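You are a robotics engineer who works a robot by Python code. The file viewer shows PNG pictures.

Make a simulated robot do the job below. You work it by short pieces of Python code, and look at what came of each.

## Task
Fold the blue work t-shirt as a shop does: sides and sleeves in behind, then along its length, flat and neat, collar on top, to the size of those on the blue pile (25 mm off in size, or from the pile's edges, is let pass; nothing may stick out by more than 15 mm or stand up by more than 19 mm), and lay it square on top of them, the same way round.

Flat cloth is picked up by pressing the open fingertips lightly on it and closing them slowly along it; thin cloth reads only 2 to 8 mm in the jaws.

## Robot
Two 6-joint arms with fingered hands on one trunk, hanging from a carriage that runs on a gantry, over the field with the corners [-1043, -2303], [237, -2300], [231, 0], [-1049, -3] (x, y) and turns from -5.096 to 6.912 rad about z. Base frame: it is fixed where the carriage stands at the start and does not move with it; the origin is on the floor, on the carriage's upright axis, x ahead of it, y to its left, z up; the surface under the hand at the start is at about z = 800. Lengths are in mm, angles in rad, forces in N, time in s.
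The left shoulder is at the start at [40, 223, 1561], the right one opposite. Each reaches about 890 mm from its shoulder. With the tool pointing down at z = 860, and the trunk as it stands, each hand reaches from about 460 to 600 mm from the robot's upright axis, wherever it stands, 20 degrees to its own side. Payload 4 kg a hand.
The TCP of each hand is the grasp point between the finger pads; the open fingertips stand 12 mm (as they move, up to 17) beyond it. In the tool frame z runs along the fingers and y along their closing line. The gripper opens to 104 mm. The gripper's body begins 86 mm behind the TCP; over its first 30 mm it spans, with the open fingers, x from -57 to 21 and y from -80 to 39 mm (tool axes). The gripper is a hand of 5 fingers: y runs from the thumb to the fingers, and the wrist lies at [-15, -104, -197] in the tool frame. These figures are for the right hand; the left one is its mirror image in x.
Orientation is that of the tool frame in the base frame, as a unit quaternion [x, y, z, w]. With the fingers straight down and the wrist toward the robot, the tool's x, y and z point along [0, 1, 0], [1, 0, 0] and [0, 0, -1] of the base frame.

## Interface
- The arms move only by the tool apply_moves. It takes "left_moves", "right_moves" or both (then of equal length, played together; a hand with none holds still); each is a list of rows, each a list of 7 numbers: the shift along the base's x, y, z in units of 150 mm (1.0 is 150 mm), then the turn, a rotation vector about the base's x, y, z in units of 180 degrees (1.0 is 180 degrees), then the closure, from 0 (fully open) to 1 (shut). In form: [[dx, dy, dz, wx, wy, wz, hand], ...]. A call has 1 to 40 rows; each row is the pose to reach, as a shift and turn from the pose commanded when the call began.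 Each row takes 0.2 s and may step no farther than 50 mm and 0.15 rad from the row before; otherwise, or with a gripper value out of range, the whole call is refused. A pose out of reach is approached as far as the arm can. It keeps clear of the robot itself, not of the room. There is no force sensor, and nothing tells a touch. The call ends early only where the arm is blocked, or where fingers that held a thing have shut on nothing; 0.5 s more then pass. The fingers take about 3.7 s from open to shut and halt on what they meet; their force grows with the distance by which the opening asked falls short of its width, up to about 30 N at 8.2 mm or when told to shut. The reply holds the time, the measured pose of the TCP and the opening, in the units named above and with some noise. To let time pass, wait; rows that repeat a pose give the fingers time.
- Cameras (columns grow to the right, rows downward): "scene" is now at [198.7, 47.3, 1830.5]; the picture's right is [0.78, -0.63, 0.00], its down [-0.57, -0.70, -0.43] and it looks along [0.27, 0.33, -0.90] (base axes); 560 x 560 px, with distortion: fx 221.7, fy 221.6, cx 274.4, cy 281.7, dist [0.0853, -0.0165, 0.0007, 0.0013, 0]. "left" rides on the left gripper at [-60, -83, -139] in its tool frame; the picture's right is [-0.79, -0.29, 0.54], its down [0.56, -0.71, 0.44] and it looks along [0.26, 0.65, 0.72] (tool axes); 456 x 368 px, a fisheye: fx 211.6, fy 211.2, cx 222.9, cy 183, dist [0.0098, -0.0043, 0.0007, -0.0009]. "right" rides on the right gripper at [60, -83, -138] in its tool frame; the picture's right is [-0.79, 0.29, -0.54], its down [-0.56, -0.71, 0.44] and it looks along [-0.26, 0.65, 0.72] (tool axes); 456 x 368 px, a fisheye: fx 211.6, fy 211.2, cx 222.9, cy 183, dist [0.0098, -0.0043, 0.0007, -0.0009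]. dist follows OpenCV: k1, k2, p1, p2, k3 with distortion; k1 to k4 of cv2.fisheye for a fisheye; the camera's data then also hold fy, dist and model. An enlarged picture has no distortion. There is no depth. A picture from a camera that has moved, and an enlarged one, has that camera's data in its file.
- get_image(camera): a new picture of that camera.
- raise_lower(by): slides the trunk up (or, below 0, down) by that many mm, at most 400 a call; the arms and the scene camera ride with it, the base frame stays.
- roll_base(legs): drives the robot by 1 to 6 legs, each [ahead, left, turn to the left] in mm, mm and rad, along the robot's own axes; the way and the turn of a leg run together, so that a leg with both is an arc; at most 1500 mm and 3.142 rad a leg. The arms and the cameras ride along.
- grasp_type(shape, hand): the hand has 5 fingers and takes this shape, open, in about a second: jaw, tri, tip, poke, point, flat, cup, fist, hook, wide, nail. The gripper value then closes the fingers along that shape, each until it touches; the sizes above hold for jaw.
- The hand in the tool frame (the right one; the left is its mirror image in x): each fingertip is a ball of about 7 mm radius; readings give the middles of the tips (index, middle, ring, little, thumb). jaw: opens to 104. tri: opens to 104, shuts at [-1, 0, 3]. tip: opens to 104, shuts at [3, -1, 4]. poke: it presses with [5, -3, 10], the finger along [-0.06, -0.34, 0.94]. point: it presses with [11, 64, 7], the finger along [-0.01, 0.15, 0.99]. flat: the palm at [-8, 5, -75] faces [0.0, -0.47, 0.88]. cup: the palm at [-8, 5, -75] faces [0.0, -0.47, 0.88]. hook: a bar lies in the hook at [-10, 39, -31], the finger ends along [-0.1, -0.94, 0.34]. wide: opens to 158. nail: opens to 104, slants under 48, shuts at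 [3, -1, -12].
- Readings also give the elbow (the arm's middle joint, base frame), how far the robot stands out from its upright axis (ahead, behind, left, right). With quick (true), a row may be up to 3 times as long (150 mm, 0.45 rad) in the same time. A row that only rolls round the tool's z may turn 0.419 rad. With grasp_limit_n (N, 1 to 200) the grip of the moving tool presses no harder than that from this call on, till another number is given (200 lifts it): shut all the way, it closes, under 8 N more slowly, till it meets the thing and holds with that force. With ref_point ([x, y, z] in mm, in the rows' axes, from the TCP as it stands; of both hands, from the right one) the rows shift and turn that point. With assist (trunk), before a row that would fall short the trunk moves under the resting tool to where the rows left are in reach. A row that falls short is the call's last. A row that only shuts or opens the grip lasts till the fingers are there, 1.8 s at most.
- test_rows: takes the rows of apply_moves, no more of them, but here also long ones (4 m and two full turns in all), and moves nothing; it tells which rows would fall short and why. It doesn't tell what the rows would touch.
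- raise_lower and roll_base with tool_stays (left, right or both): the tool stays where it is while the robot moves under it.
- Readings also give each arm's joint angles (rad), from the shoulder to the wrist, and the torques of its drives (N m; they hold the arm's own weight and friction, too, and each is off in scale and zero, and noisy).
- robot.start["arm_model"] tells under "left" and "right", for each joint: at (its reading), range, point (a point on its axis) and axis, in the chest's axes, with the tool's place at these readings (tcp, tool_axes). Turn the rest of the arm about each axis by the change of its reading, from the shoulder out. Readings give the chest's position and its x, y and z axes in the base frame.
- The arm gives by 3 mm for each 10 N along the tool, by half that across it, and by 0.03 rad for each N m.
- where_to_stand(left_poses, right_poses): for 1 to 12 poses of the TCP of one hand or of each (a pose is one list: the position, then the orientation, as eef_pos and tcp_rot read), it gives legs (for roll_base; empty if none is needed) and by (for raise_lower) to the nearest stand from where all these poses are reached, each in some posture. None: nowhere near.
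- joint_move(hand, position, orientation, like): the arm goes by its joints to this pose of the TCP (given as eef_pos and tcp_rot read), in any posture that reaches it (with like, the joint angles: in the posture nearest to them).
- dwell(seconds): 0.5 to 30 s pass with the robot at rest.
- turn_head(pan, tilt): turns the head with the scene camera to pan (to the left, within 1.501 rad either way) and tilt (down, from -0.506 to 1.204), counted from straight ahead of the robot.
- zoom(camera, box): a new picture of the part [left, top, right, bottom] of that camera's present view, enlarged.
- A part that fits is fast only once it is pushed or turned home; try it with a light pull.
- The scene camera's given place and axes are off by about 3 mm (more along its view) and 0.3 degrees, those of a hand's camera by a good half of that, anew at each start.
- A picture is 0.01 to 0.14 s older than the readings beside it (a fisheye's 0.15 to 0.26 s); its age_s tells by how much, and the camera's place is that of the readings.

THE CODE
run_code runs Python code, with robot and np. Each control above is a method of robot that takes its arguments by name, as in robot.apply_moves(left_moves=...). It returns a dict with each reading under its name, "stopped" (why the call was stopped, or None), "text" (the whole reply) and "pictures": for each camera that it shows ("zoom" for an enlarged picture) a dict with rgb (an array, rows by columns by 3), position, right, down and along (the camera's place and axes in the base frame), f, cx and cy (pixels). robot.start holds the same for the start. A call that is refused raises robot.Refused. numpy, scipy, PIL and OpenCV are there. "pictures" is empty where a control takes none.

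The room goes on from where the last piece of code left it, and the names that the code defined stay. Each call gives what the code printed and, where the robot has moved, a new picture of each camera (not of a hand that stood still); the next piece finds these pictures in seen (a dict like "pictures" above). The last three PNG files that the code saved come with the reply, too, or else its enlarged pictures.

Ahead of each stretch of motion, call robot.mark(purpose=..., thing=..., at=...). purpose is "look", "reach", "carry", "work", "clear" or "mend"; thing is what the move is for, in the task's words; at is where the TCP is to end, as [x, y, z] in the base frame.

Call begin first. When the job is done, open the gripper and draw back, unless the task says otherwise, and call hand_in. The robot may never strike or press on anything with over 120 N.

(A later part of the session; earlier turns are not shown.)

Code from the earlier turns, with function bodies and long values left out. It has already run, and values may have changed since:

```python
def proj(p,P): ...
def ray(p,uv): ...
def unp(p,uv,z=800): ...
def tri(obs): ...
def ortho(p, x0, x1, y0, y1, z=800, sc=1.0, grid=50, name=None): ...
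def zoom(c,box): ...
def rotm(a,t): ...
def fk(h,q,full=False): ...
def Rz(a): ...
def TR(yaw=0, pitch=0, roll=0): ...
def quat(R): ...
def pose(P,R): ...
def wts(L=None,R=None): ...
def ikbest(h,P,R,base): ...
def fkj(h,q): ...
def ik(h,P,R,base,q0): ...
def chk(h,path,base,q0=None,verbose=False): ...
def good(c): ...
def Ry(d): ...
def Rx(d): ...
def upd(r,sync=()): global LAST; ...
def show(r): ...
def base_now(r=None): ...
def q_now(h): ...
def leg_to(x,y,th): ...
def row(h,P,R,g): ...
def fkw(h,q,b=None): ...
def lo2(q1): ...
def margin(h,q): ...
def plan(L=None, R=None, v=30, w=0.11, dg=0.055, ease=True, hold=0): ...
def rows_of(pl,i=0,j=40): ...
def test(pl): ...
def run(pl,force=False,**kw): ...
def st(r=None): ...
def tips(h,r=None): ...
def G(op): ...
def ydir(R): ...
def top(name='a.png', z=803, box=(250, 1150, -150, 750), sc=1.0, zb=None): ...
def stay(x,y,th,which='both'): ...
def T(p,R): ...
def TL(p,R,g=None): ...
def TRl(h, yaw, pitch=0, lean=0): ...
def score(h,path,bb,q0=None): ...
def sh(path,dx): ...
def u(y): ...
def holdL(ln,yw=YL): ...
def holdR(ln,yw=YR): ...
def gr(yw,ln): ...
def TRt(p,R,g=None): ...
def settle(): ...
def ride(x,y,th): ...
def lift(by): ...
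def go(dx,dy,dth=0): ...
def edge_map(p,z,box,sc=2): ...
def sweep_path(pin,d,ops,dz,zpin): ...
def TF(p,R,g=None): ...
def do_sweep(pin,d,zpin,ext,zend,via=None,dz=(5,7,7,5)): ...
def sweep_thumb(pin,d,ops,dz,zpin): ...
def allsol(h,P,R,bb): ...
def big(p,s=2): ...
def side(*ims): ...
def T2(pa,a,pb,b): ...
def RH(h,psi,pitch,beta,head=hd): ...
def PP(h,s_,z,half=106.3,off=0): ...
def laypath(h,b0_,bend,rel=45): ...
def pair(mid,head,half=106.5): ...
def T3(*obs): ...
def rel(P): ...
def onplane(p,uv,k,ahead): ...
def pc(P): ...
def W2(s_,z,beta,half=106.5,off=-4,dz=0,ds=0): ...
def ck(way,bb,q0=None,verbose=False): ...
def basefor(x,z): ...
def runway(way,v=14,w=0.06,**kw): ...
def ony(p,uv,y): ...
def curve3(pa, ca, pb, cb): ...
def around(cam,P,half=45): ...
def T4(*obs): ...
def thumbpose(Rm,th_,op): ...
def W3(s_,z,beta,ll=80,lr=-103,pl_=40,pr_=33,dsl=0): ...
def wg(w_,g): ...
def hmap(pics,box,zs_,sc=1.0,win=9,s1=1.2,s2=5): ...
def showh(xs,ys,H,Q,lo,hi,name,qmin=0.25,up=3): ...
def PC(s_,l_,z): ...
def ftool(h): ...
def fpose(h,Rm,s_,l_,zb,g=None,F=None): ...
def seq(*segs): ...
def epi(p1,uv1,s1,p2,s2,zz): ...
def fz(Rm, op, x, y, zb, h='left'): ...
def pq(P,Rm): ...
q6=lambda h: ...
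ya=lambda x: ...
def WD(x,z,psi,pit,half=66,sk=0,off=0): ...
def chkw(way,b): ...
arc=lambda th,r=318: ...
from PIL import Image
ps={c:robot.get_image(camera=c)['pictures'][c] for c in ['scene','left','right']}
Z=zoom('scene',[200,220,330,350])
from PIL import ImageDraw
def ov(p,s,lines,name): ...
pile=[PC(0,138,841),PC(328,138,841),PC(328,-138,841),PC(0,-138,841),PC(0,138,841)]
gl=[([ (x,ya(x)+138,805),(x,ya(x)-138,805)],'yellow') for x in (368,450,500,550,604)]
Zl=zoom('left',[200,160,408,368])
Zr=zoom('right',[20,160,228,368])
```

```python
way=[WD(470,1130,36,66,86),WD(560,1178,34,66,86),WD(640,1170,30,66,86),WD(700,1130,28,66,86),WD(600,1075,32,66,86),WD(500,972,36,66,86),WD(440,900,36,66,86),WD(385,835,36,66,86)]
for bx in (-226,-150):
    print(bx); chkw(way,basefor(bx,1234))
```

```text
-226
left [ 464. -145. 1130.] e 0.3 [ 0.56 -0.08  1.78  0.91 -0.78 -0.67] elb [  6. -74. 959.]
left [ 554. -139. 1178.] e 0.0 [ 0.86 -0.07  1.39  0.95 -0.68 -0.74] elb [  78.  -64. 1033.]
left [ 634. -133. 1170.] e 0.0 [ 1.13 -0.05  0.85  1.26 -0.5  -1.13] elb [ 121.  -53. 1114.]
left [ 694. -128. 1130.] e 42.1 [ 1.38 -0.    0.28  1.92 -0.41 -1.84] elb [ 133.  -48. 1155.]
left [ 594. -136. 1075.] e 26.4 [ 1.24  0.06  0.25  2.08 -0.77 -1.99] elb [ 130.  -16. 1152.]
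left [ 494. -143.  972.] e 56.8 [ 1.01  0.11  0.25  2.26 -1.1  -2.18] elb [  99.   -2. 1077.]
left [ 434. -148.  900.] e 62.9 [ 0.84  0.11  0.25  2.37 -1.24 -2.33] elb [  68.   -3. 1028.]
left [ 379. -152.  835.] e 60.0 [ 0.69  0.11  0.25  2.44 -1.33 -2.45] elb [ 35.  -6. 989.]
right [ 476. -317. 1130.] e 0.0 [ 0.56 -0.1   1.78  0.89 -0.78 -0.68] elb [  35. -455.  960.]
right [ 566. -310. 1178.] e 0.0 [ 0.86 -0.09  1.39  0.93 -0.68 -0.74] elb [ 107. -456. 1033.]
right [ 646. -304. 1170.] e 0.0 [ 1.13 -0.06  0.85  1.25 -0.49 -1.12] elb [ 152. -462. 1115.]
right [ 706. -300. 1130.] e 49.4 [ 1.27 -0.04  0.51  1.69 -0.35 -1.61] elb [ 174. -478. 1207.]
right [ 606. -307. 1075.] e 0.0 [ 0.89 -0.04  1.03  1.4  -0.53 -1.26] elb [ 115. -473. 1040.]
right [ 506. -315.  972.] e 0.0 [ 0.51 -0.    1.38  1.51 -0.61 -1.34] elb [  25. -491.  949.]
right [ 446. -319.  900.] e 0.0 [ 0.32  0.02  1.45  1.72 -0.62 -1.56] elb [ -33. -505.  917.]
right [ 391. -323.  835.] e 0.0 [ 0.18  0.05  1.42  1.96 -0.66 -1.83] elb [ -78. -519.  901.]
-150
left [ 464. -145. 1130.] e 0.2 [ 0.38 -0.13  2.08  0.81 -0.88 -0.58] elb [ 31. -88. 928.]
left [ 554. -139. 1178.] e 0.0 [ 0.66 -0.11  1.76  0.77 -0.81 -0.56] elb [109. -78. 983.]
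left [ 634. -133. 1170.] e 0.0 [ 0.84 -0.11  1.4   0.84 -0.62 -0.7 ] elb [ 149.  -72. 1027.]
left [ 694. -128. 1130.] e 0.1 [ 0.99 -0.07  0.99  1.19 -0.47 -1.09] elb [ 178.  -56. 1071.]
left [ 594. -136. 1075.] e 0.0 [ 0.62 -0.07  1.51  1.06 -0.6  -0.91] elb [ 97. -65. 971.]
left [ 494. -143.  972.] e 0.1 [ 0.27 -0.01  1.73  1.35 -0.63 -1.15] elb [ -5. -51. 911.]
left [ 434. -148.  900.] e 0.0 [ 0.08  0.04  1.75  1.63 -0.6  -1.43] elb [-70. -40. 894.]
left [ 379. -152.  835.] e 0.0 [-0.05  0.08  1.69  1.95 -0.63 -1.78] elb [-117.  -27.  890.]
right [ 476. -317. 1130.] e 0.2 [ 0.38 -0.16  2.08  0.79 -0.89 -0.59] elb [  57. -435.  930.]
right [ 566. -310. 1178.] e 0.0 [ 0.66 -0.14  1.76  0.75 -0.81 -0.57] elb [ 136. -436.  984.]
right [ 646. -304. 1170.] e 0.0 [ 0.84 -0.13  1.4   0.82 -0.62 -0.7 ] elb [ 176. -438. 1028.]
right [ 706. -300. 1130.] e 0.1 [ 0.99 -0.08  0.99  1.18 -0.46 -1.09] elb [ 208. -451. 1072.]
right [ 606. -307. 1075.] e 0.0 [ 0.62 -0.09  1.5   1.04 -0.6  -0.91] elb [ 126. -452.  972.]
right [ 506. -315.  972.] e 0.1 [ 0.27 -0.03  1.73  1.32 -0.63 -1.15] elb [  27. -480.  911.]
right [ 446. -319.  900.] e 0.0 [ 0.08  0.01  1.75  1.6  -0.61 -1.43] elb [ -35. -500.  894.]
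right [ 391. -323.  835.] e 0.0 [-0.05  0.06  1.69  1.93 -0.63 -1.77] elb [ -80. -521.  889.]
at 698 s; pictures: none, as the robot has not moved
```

```python
robot.mark(purpose='mend',thing='blue work t-shirt: set the lengthwise fold at half length',at=[700,-214,1135])
runway([WD(450,1106,36,64,86),WD(510,1166,34,60,86)],v=20)
b=base_now(); t=basefor(-150,1234); go(t[0]-b[0],t[1]-b[1],t[2]-b[2]); st()
runway([WD(635,1178,32,56,86),WD(700,1138,30,54,86)],v=18); st()
Z=zoom('scene',[200,180,350,330]); ov(Z,1.7,[(pile,'red')],'/tmp/a.png')
```

```text
left pos [578.5, -137.5, 1166.7] err [0. 0. 0.] open 1.4 q [0.744, -0.113, 0.0, 1.637, 0.719, -0.859, -0.545] tq [23.82, -2.29, 0.08, 10.32, 0.03, 1.04, -0.01]
right pos [591.6, -309.3, 1166.8] err [0. 0. 0.] open 0.0 q [0.744, -0.124, 0.0, 1.635, 0.709, -0.86, -0.545] tq [15.78, -2.45, -0.4, 5.68, 0.15, 1.22, 0.14]
base [-1.5100e+02 -2.8170e+02  7.6000e-02  1.2344e+03] t 701.4
left pos [693.4, -128.0, 1137.4] err [-0.2  0.  -0.6] open 1.4 q [1.087, -0.089, 0.0, 0.942, 0.831, -0.63, -0.757] tq [28.34, -1.31, 0.15, 12.42, -0.19, 0.85, 0.11]
right pos [705.7, -299.9, 1137.5] err [-0.7 -0.4 -0.5] open 0.0 q [1.082, -0.101, 0.0, 0.949, 0.798, -0.625, -0.733] tq [18.72, -2.3, -0.13, 7.07, -0.16, 1.1, 0.27]
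base [-1.5140e+02 -2.8160e+02  7.6000e-02  1.2344e+03] t 703.7
at 704 s; pictures: scene, right, left, a.png
```

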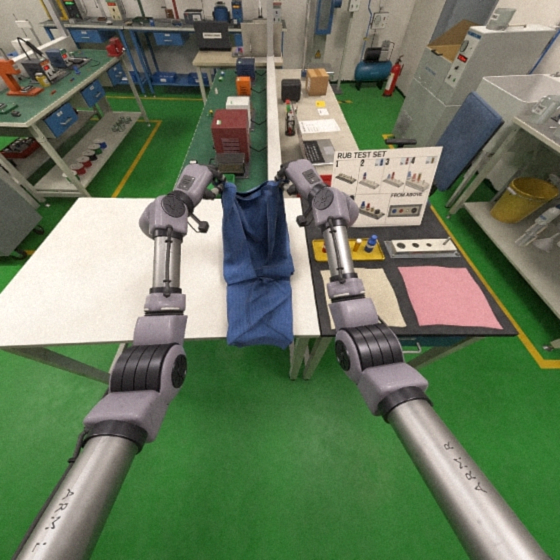

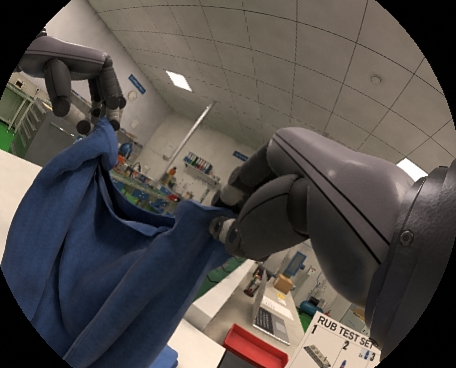

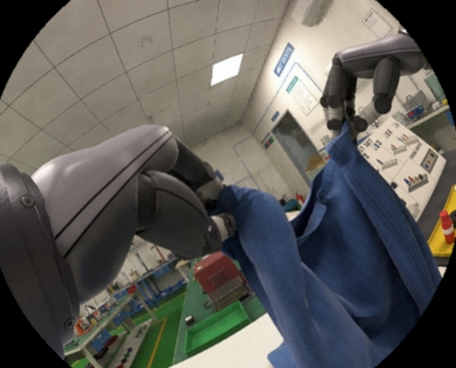

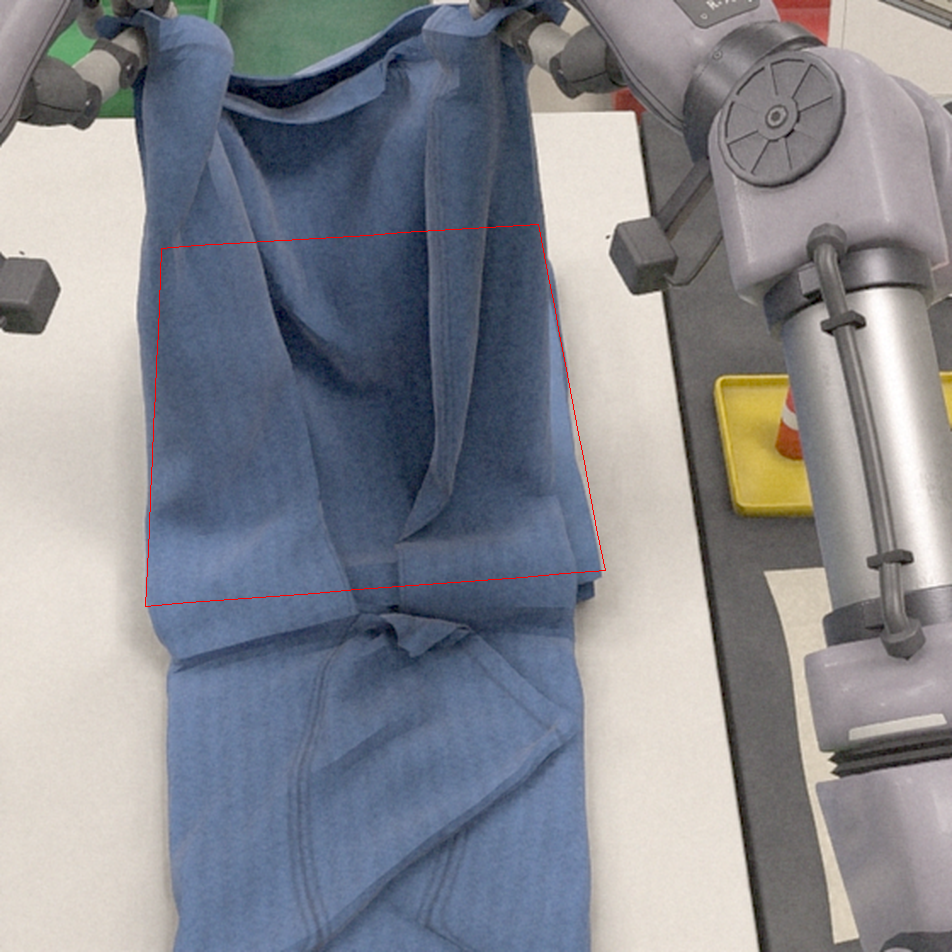

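```python
robot.mark(purpose='work',thing='blue work t-shirt: fold the hem half over the collar half',at=[520,-227,975])
runway([WD(655,1118,32,56,86),WD(600,1064,34,60,86),WD(520,976,36,66,86)],v=14); st()
Z=zoom('scene',[205,215,345,355]); ov(Z,1.7,[(pile,'red')]+[([PC(s,138,860),PC(s,-138,860)],'yellow') for s in (60,80)],'/tmp/a.png')
Zl=zoom('left',[200,160,408,368]); Zr=zoom('right',[20,160,228,368])
side(ov(Zl,1.4,[(pile,'red')],None),ov(Zr,1.4,[(pile,'red')],None)).save('/tmp/b.png')
```

```text
left pos [512.9, -141.5, 975.1] err [-0.7  0.1 -0.9] open 1.4 q [0.339, -0.007, 0.0, 1.648, 1.367, -0.628, -1.166] tq [18.27, -0.7, 0.06, 12.55, 0.59, 0.33, 0.01]
right pos [525.9, -313.5, 975.2] err [-0.5 -0.4 -0.8] open 0.0 q [0.333, -0.028, 0.0, 1.653, 1.346, -0.62, -1.173] tq [12.13, -0.84, -0.02, 6.63, 0.64, 0.62, 0.35]
base [-1.5130e+02 -2.8180e+02  7.6000e-02  1.2344e+03] t 708.0
at 708 s; pictures: scene, right, left, a.png, b.png
```

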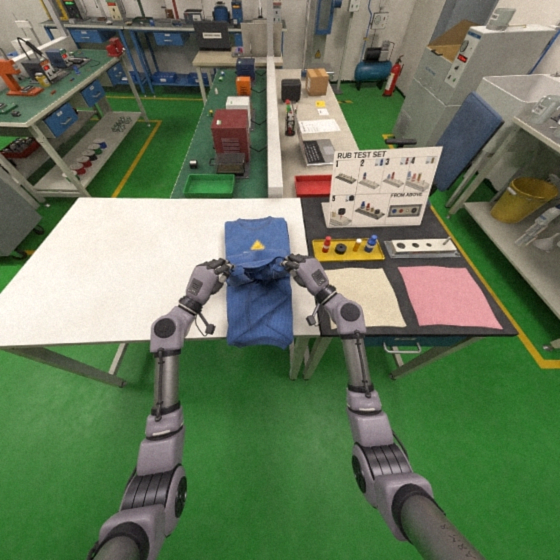

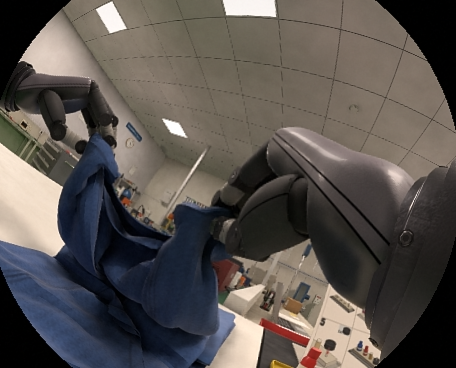

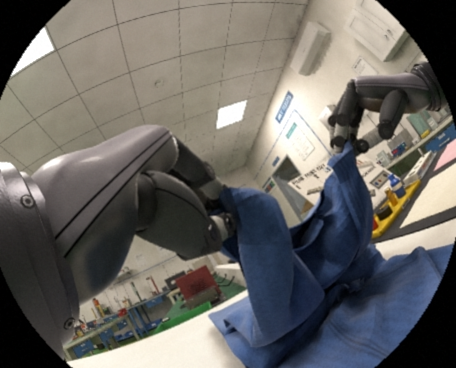

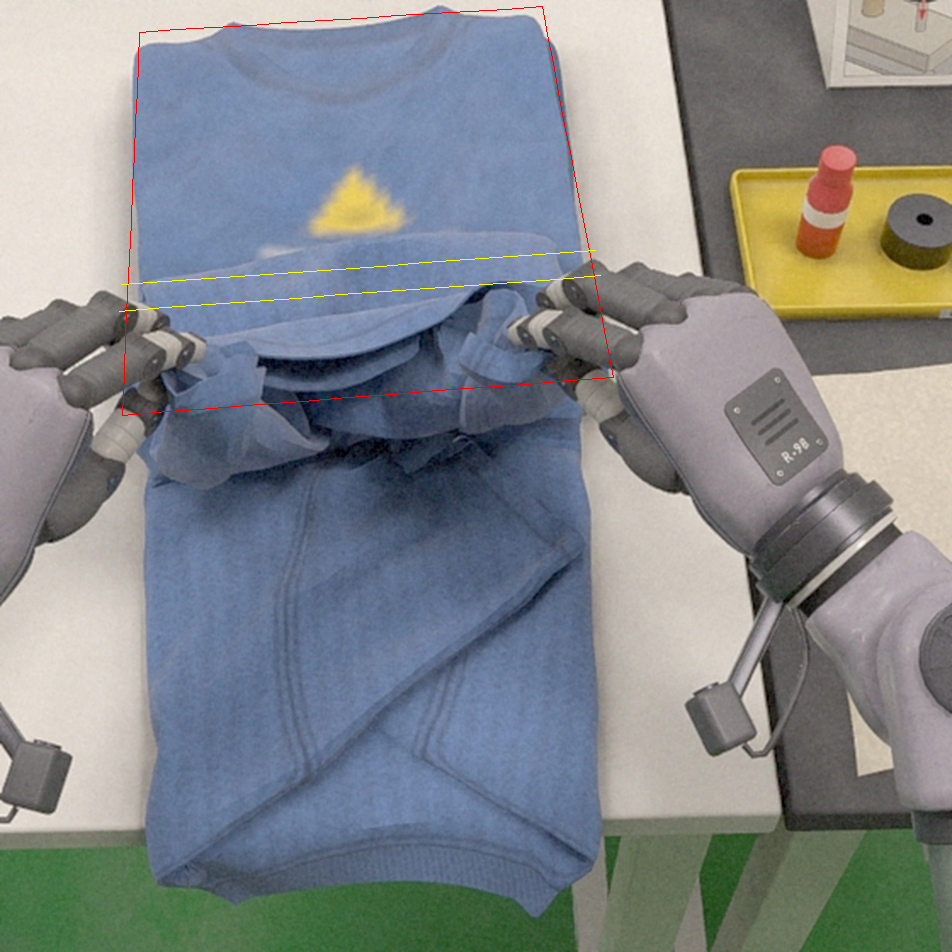

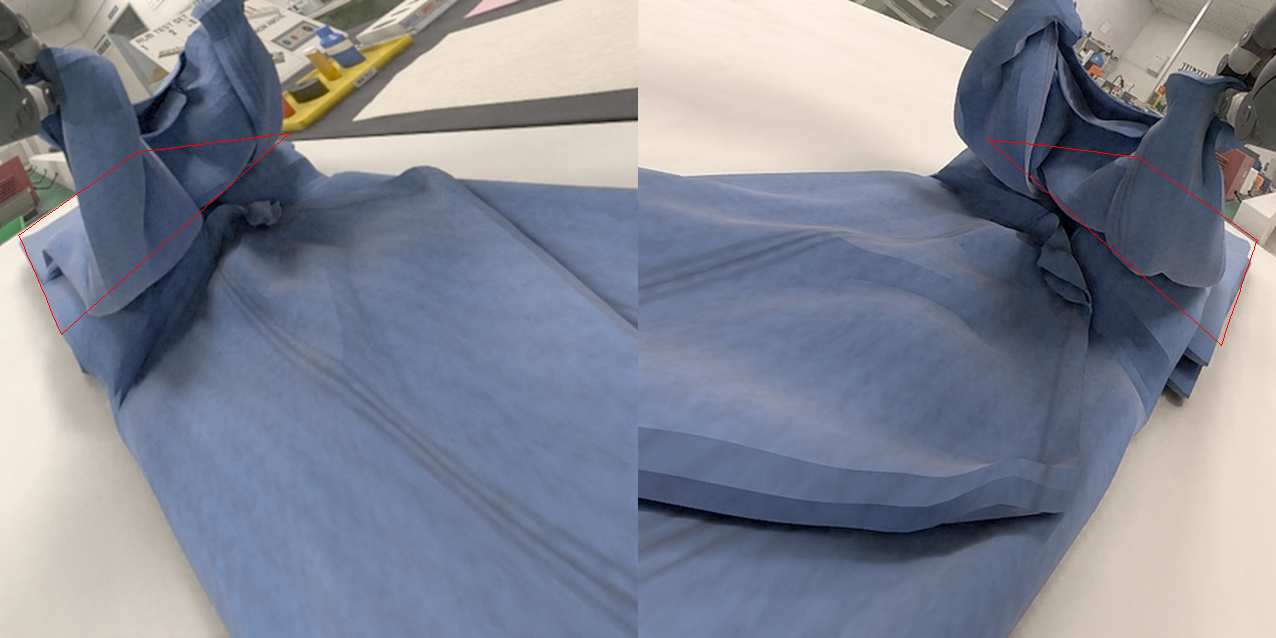

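```python
runway([WD(470,940,36,66,86),WD(425,895,36,66,86)],v=12); st()
def lookD():
    global Z,Zl,Zr
    Z=zoom('scene',[205,215,345,355]); ov(Z,1.7,[(pile,'red')]+[([PC(s,138,860),PC(s,-138,860)],'yellow') for s in (60,80)],'/tmp/a.png')
    Zl=zoom('left',[160,120,408,368]); Zr=zoom('right',[20,120,268,368])
    side(ov(Zl,1.4,[],None),ov(Zr,1.4,[],None)).save('/tmp/b.png')
lookD()
```

```text
left pos [418.2, -148.4, 894.6] err [-0.4  0.3 -0.4] open 1.4 q [0.042, 0.038, 0.0, 1.782, 1.637, -0.606, -1.443] tq [13.21, -0.3, 0.07, 12.23, 0.87, -0.04, 0.09]
right pos [431.5, -320.2, 895.0] err [0.1 0.  0. ] open 0.0 q [0.04, 0.014, 0.0, 1.785, 1.618, -0.602, -1.452] tq [7.8, 0.16, 0.1, 7.21, 0.82, 0.02, 0.29]
base [-1.5130e+02 -2.8170e+02  7.6000e-02  1.2344e+03] t 711.2
at 711 s; pictures: scene, right, left, a.png, b.png
```

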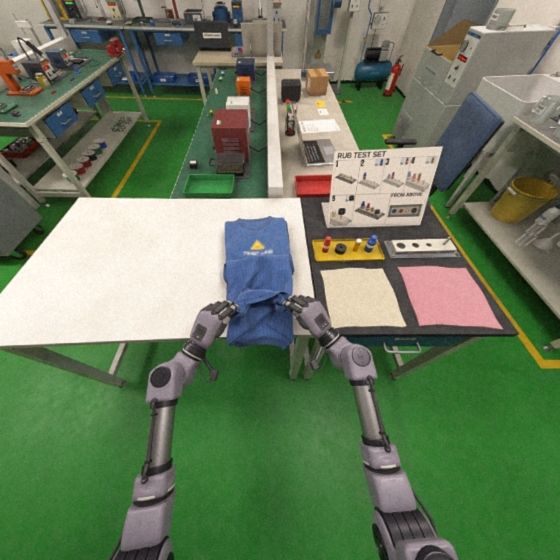

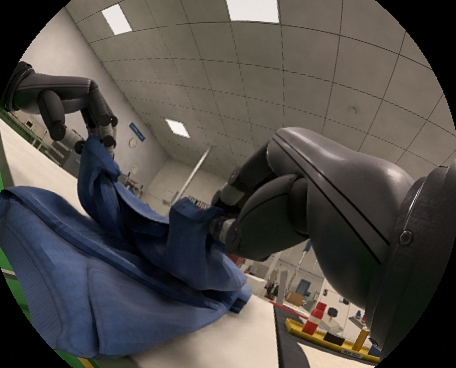

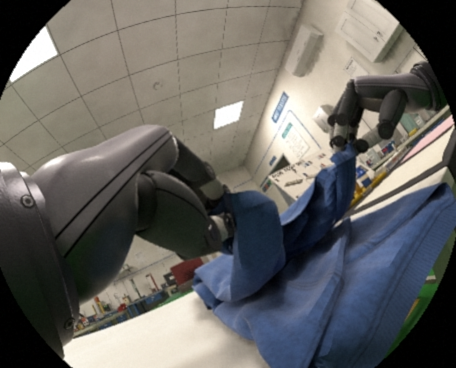

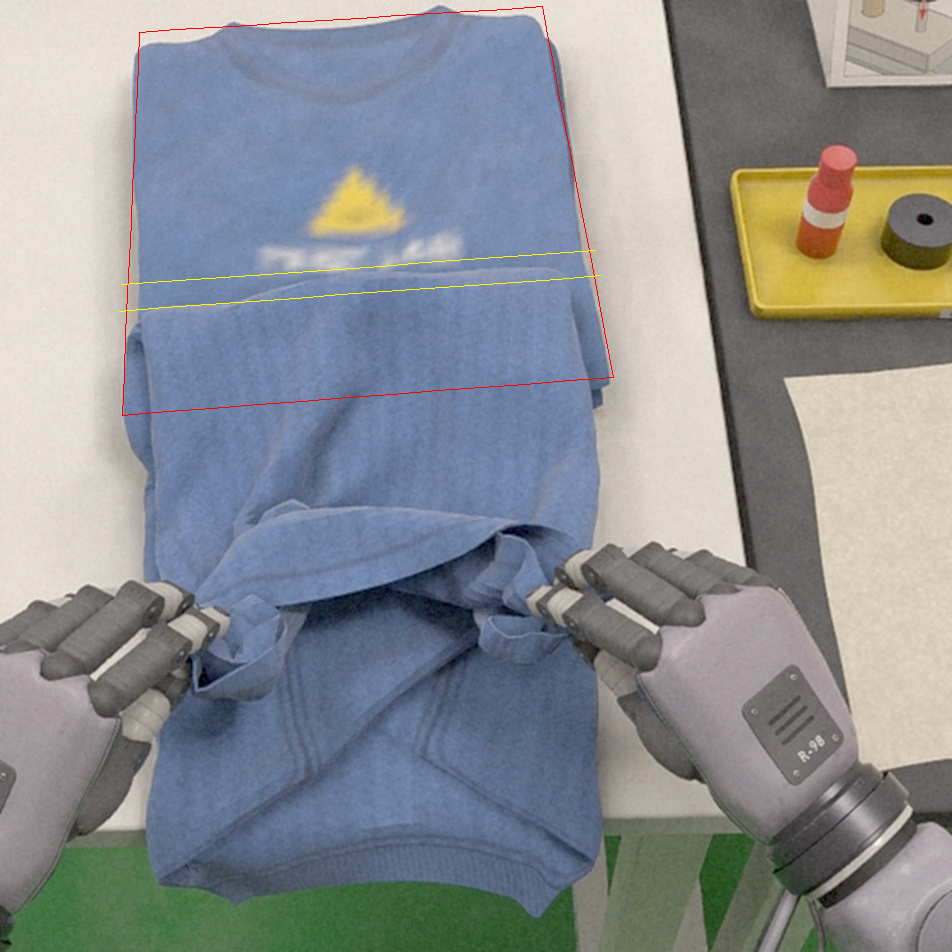

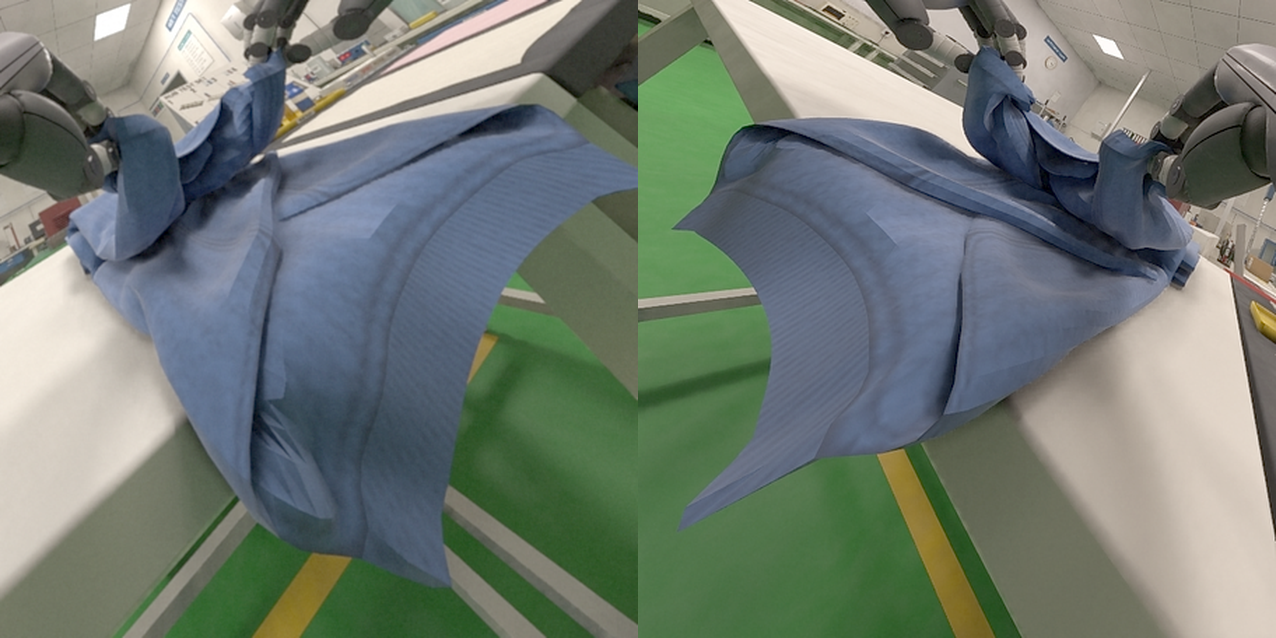

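```python
print('R tip',T4((Z,(540,917),1.7),(Zr,(681-638,529),1.4)))
print('L tip',T4((Z,(238,903),1.7),(Zl,(450,586),1.4),(Zr,(673-638,229),1.4)))
print('L shoulder',T4((Z,(160,885),1.7),(Zl,(268,525),1.4),(Zr,(740-638,128),1.4)))
print('R shoulder',T4((Z,(590,876),1.7),(Zl,(545,110),1.4),(Zr,(925-638,438),1.4)))
print(Z['rgb'].shape,Zl['rgb'].shape)
for uv in [(150,320),(250,300),(340,272),(450,270),(560,268)]:
    print(uv,np.round(pc(unp(Z,np.array(uv)/1.7,862))))
```

```text
R tip (array([ 326.6, -309.4,  778.5]), np.float64(7.0))
L tip (array([ 345. , -157. ,  752.3]), np.float64(4.0))
L shoulder (array([ 341.6, -123.7,  791.1]), np.float64(12.7))
R shoulder (array([ 339.9, -334.3,  803.6]), np.float64(4.1))
(560, 560, 3) (456, 456, 3)
(150, 320) [ 49. 120. 862.]
(250, 300) [ 59.  64. 862.]
(340, 272) [ 75.  12. 862.]
(450, 270) [ 70. -52. 862.]
(560, 268) [  66. -116.  862.]
at 711 s; pictures: none, as the robot has not moved
```

```python
robot.mark(purpose='work',thing='blue work t-shirt: lay the hem on the shoulder line',at=[372,-238,842])
runway([WD(398,880,36,66,87),WD(372,842,36,66,88)],v=10); st(); lookD()
```

```text
left pos [365.2, -150.3, 842.1] err [-0.2  0.4  0.1] open 1.4 q [-0.091, 0.089, 0.0, 1.752, 1.92, -0.623, -1.73] tq [9.94, 0.63, 0.22, 11.75, 1.16, -0.4, 0.04]
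right pos [378.1, -326.0, 841.3] err [-0.5  0.2 -0.7] open 0.0 q [-0.096, 0.065, 0.0, 1.754, 1.908, -0.618, -1.745] tq [5.7, 0.17, 0.5, 6.73, 1.3, -0.36, 0.34]
base [-1.5140e+02 -2.8170e+02  7.6000e-02  1.2344e+03] t 713.4
at 714 s; pictures: scene, right, left, a.png, b.png
```

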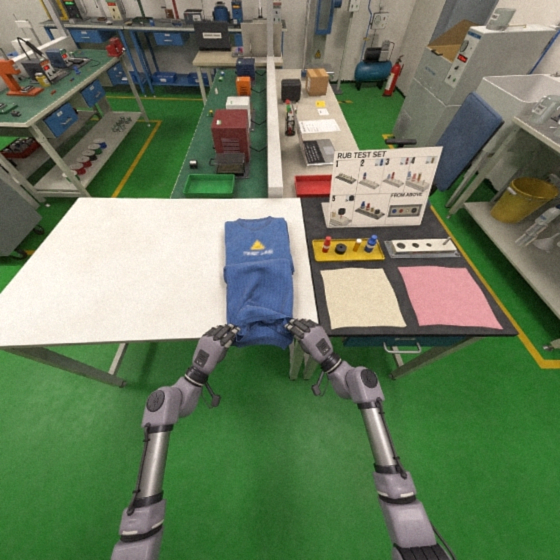

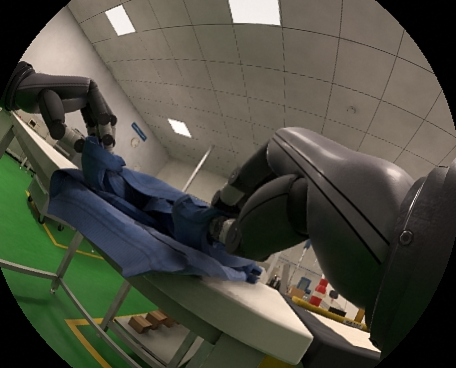

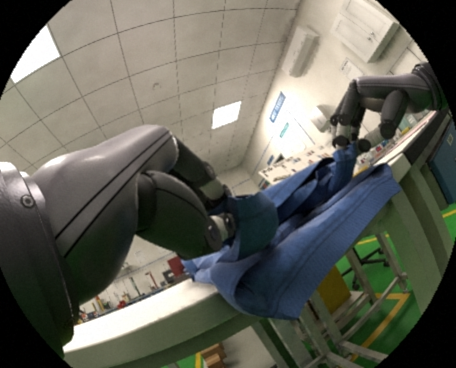

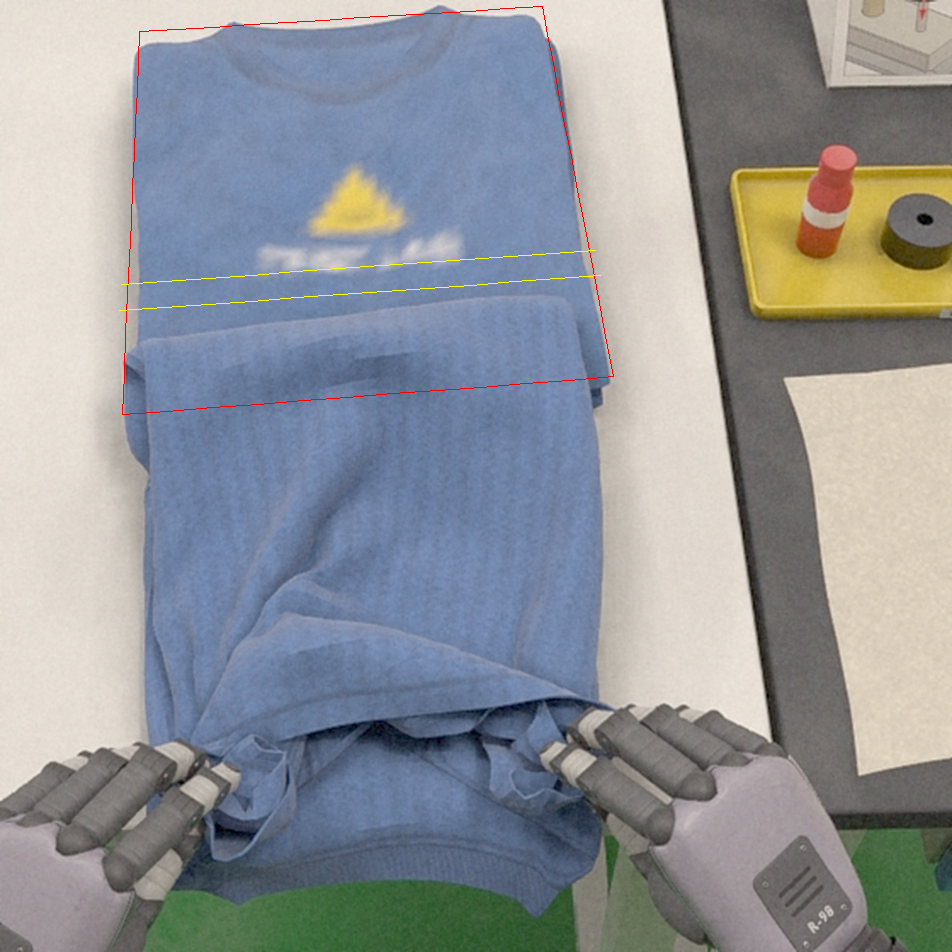

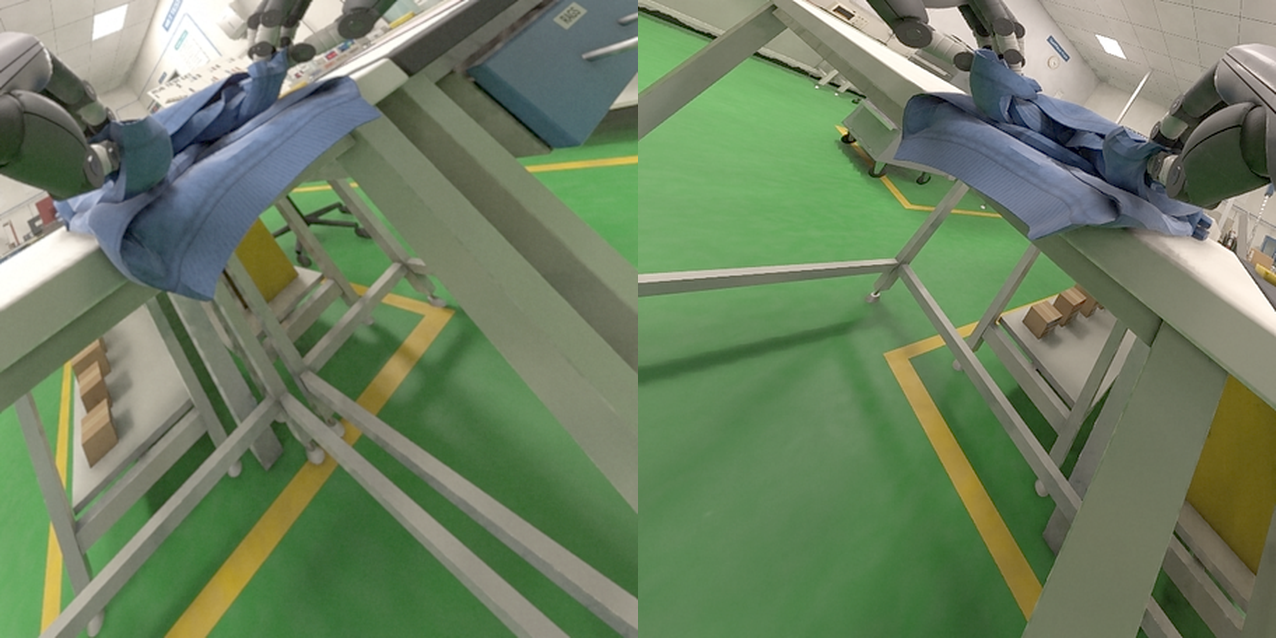

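```python
Zs=zoom('scene',[220,290,305,375]); big(Zs,1.9).save('/tmp/a.png')
Zl=zoom('left',[210,120,370,280]); Zr=zoom('right',[70,120,230,280])
big(Zl,2).save('/tmp/b.png'); big(Zr,2).save('/tmp/c.png')
```

```text
at 714 s; pictures: a.png, b.png, c.png
```

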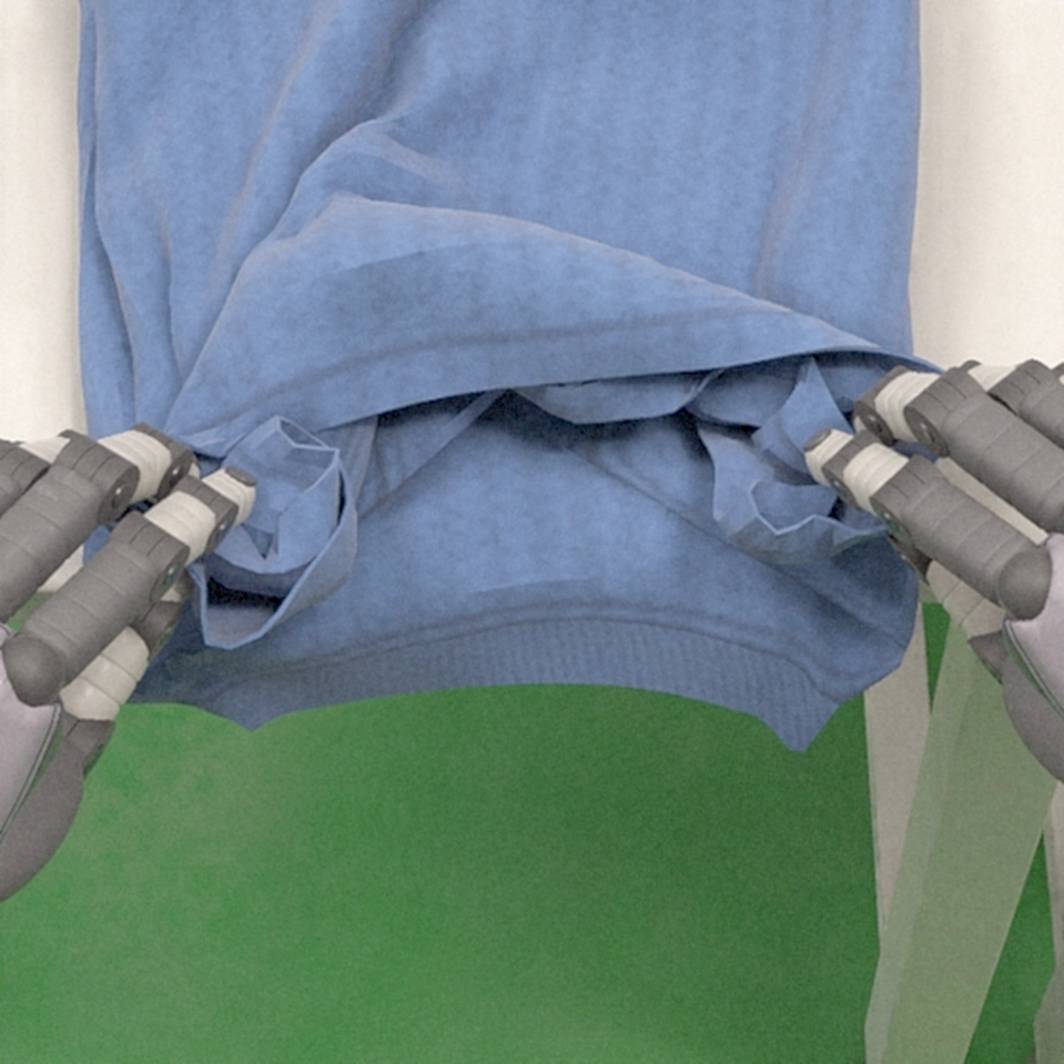

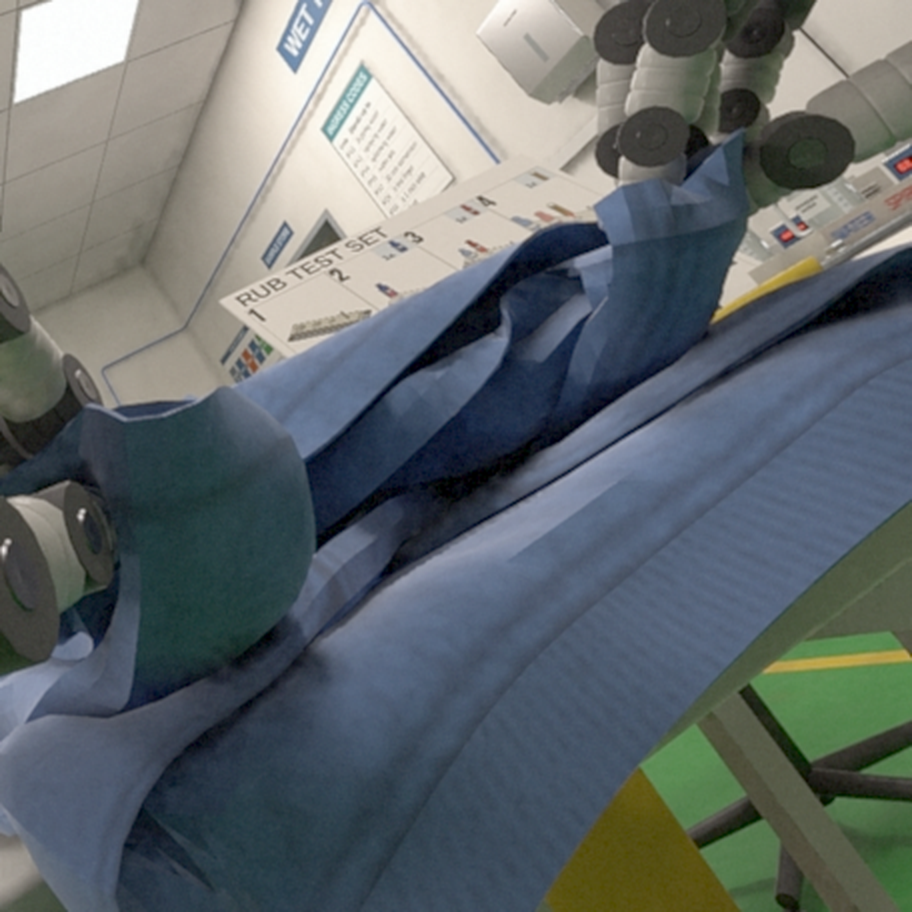

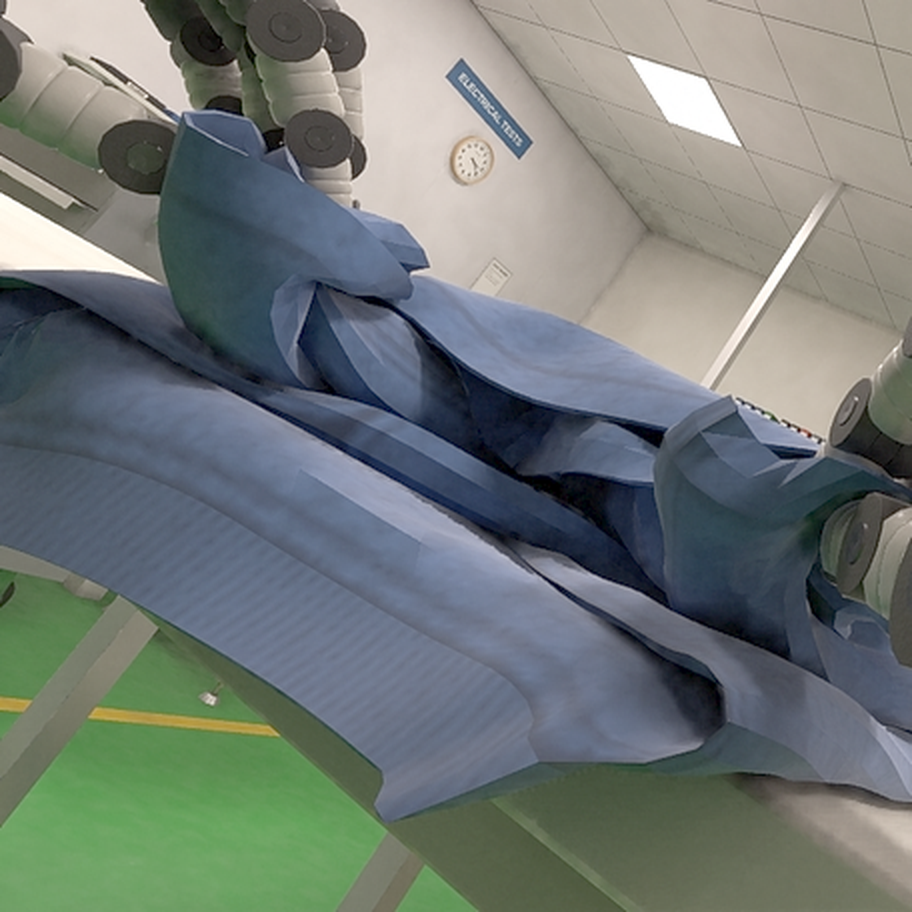

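```python
w1=WD(354,827,36,74,88); w2=wg(WD(352,830,36,74,88),G(20)); w3=wg(WD(315,828,36,74,92),G(20)); w4=wg(WD(285,868,36,62,110),G(44))
pl=seq(dict(L=[w1[0]],R=[w1[1]],v=8,w=0.05),dict(L=[w2[0]],R=[w2[1]],v=8,ease=False),dict(L=[w3[0],w4[0]],R=[w3[1],w4[1]],v=12,w=0.06))
print(test(pl)); chkw([w1,w3,w4],base_now())
```

```text
['every row is in reach']
left [ 347. -152.  827.] e 0.1 [-0.09  0.13  1.55  2.36 -0.78 -2.15] elb [-131.  -13.  892.]
left [ 308. -151.  828.] e 0.0 [-0.2   0.15  1.65  2.41 -0.77 -2.17] elb [-169.   -7.  895.]
left [ 277. -135.  868.] e 0.0 [-0.36  0.17  2.11  1.75 -0.53 -1.5 ] elb [-225.   -5.  907.]
right [ 361. -328.  827.] e 0.1 [-0.09  0.11  1.56  2.35 -0.77 -2.15] elb [ -92. -538.  891.]
right [ 322. -334.  828.] e 0.0 [-0.2   0.13  1.66  2.39 -0.77 -2.17] elb [-129. -549.  894.]
right [ 293. -355.  868.] e 0.0 [-0.37  0.14  2.12  1.71 -0.55 -1.49] elb [-185. -555.  905.]
at 714 s; pictures: scene
```

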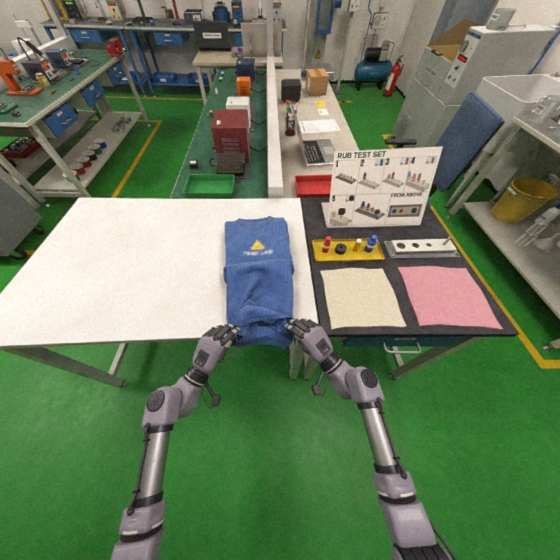

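```python
robot.mark(purpose='clear',thing='blue work t-shirt: let go of the hem',at=[285,-245,868])
run(pl); st()
def look3(box=(215,255,320,360)):
    global Zs,Zl,Zr
    Zs=zoom('scene',list(box)); big(Zs,1.9).save('/tmp/a.png')
    Zl=around('left',[385,-235,815],90); Zr=around('right',[385,-235,815],90)
    big(Zl,2).save('/tmp/b.png'); big(Zr,2).save('/tmp/c.png')
look3()
```

```text
left pos [276.5, -135.5, 867.5] err [-0.3 -0.2 -0.5] open 41.6 q [-0.367, 0.171, 0.0, 2.114, 1.749, -0.532, -1.492] tq [4.34, 0.69, 0.14, 12.3, 0.61, 0.03, 0.05]
right pos [293.0, -354.9, 867.4] err [-0.2 -0.2 -0.6] open 40.7 q [-0.368, 0.136, 0.0, 2.119, 1.707, -0.548, -1.484] tq [2.27, 2.17, -0.24, 6.96, 0.85, 0.07, 0.17]
base [-1.5140e+02 -2.8170e+02  7.6000e-02  1.2344e+03] t 719.1
at 719 s; pictures: scene, right, left, a.png, b.png, c.png
```

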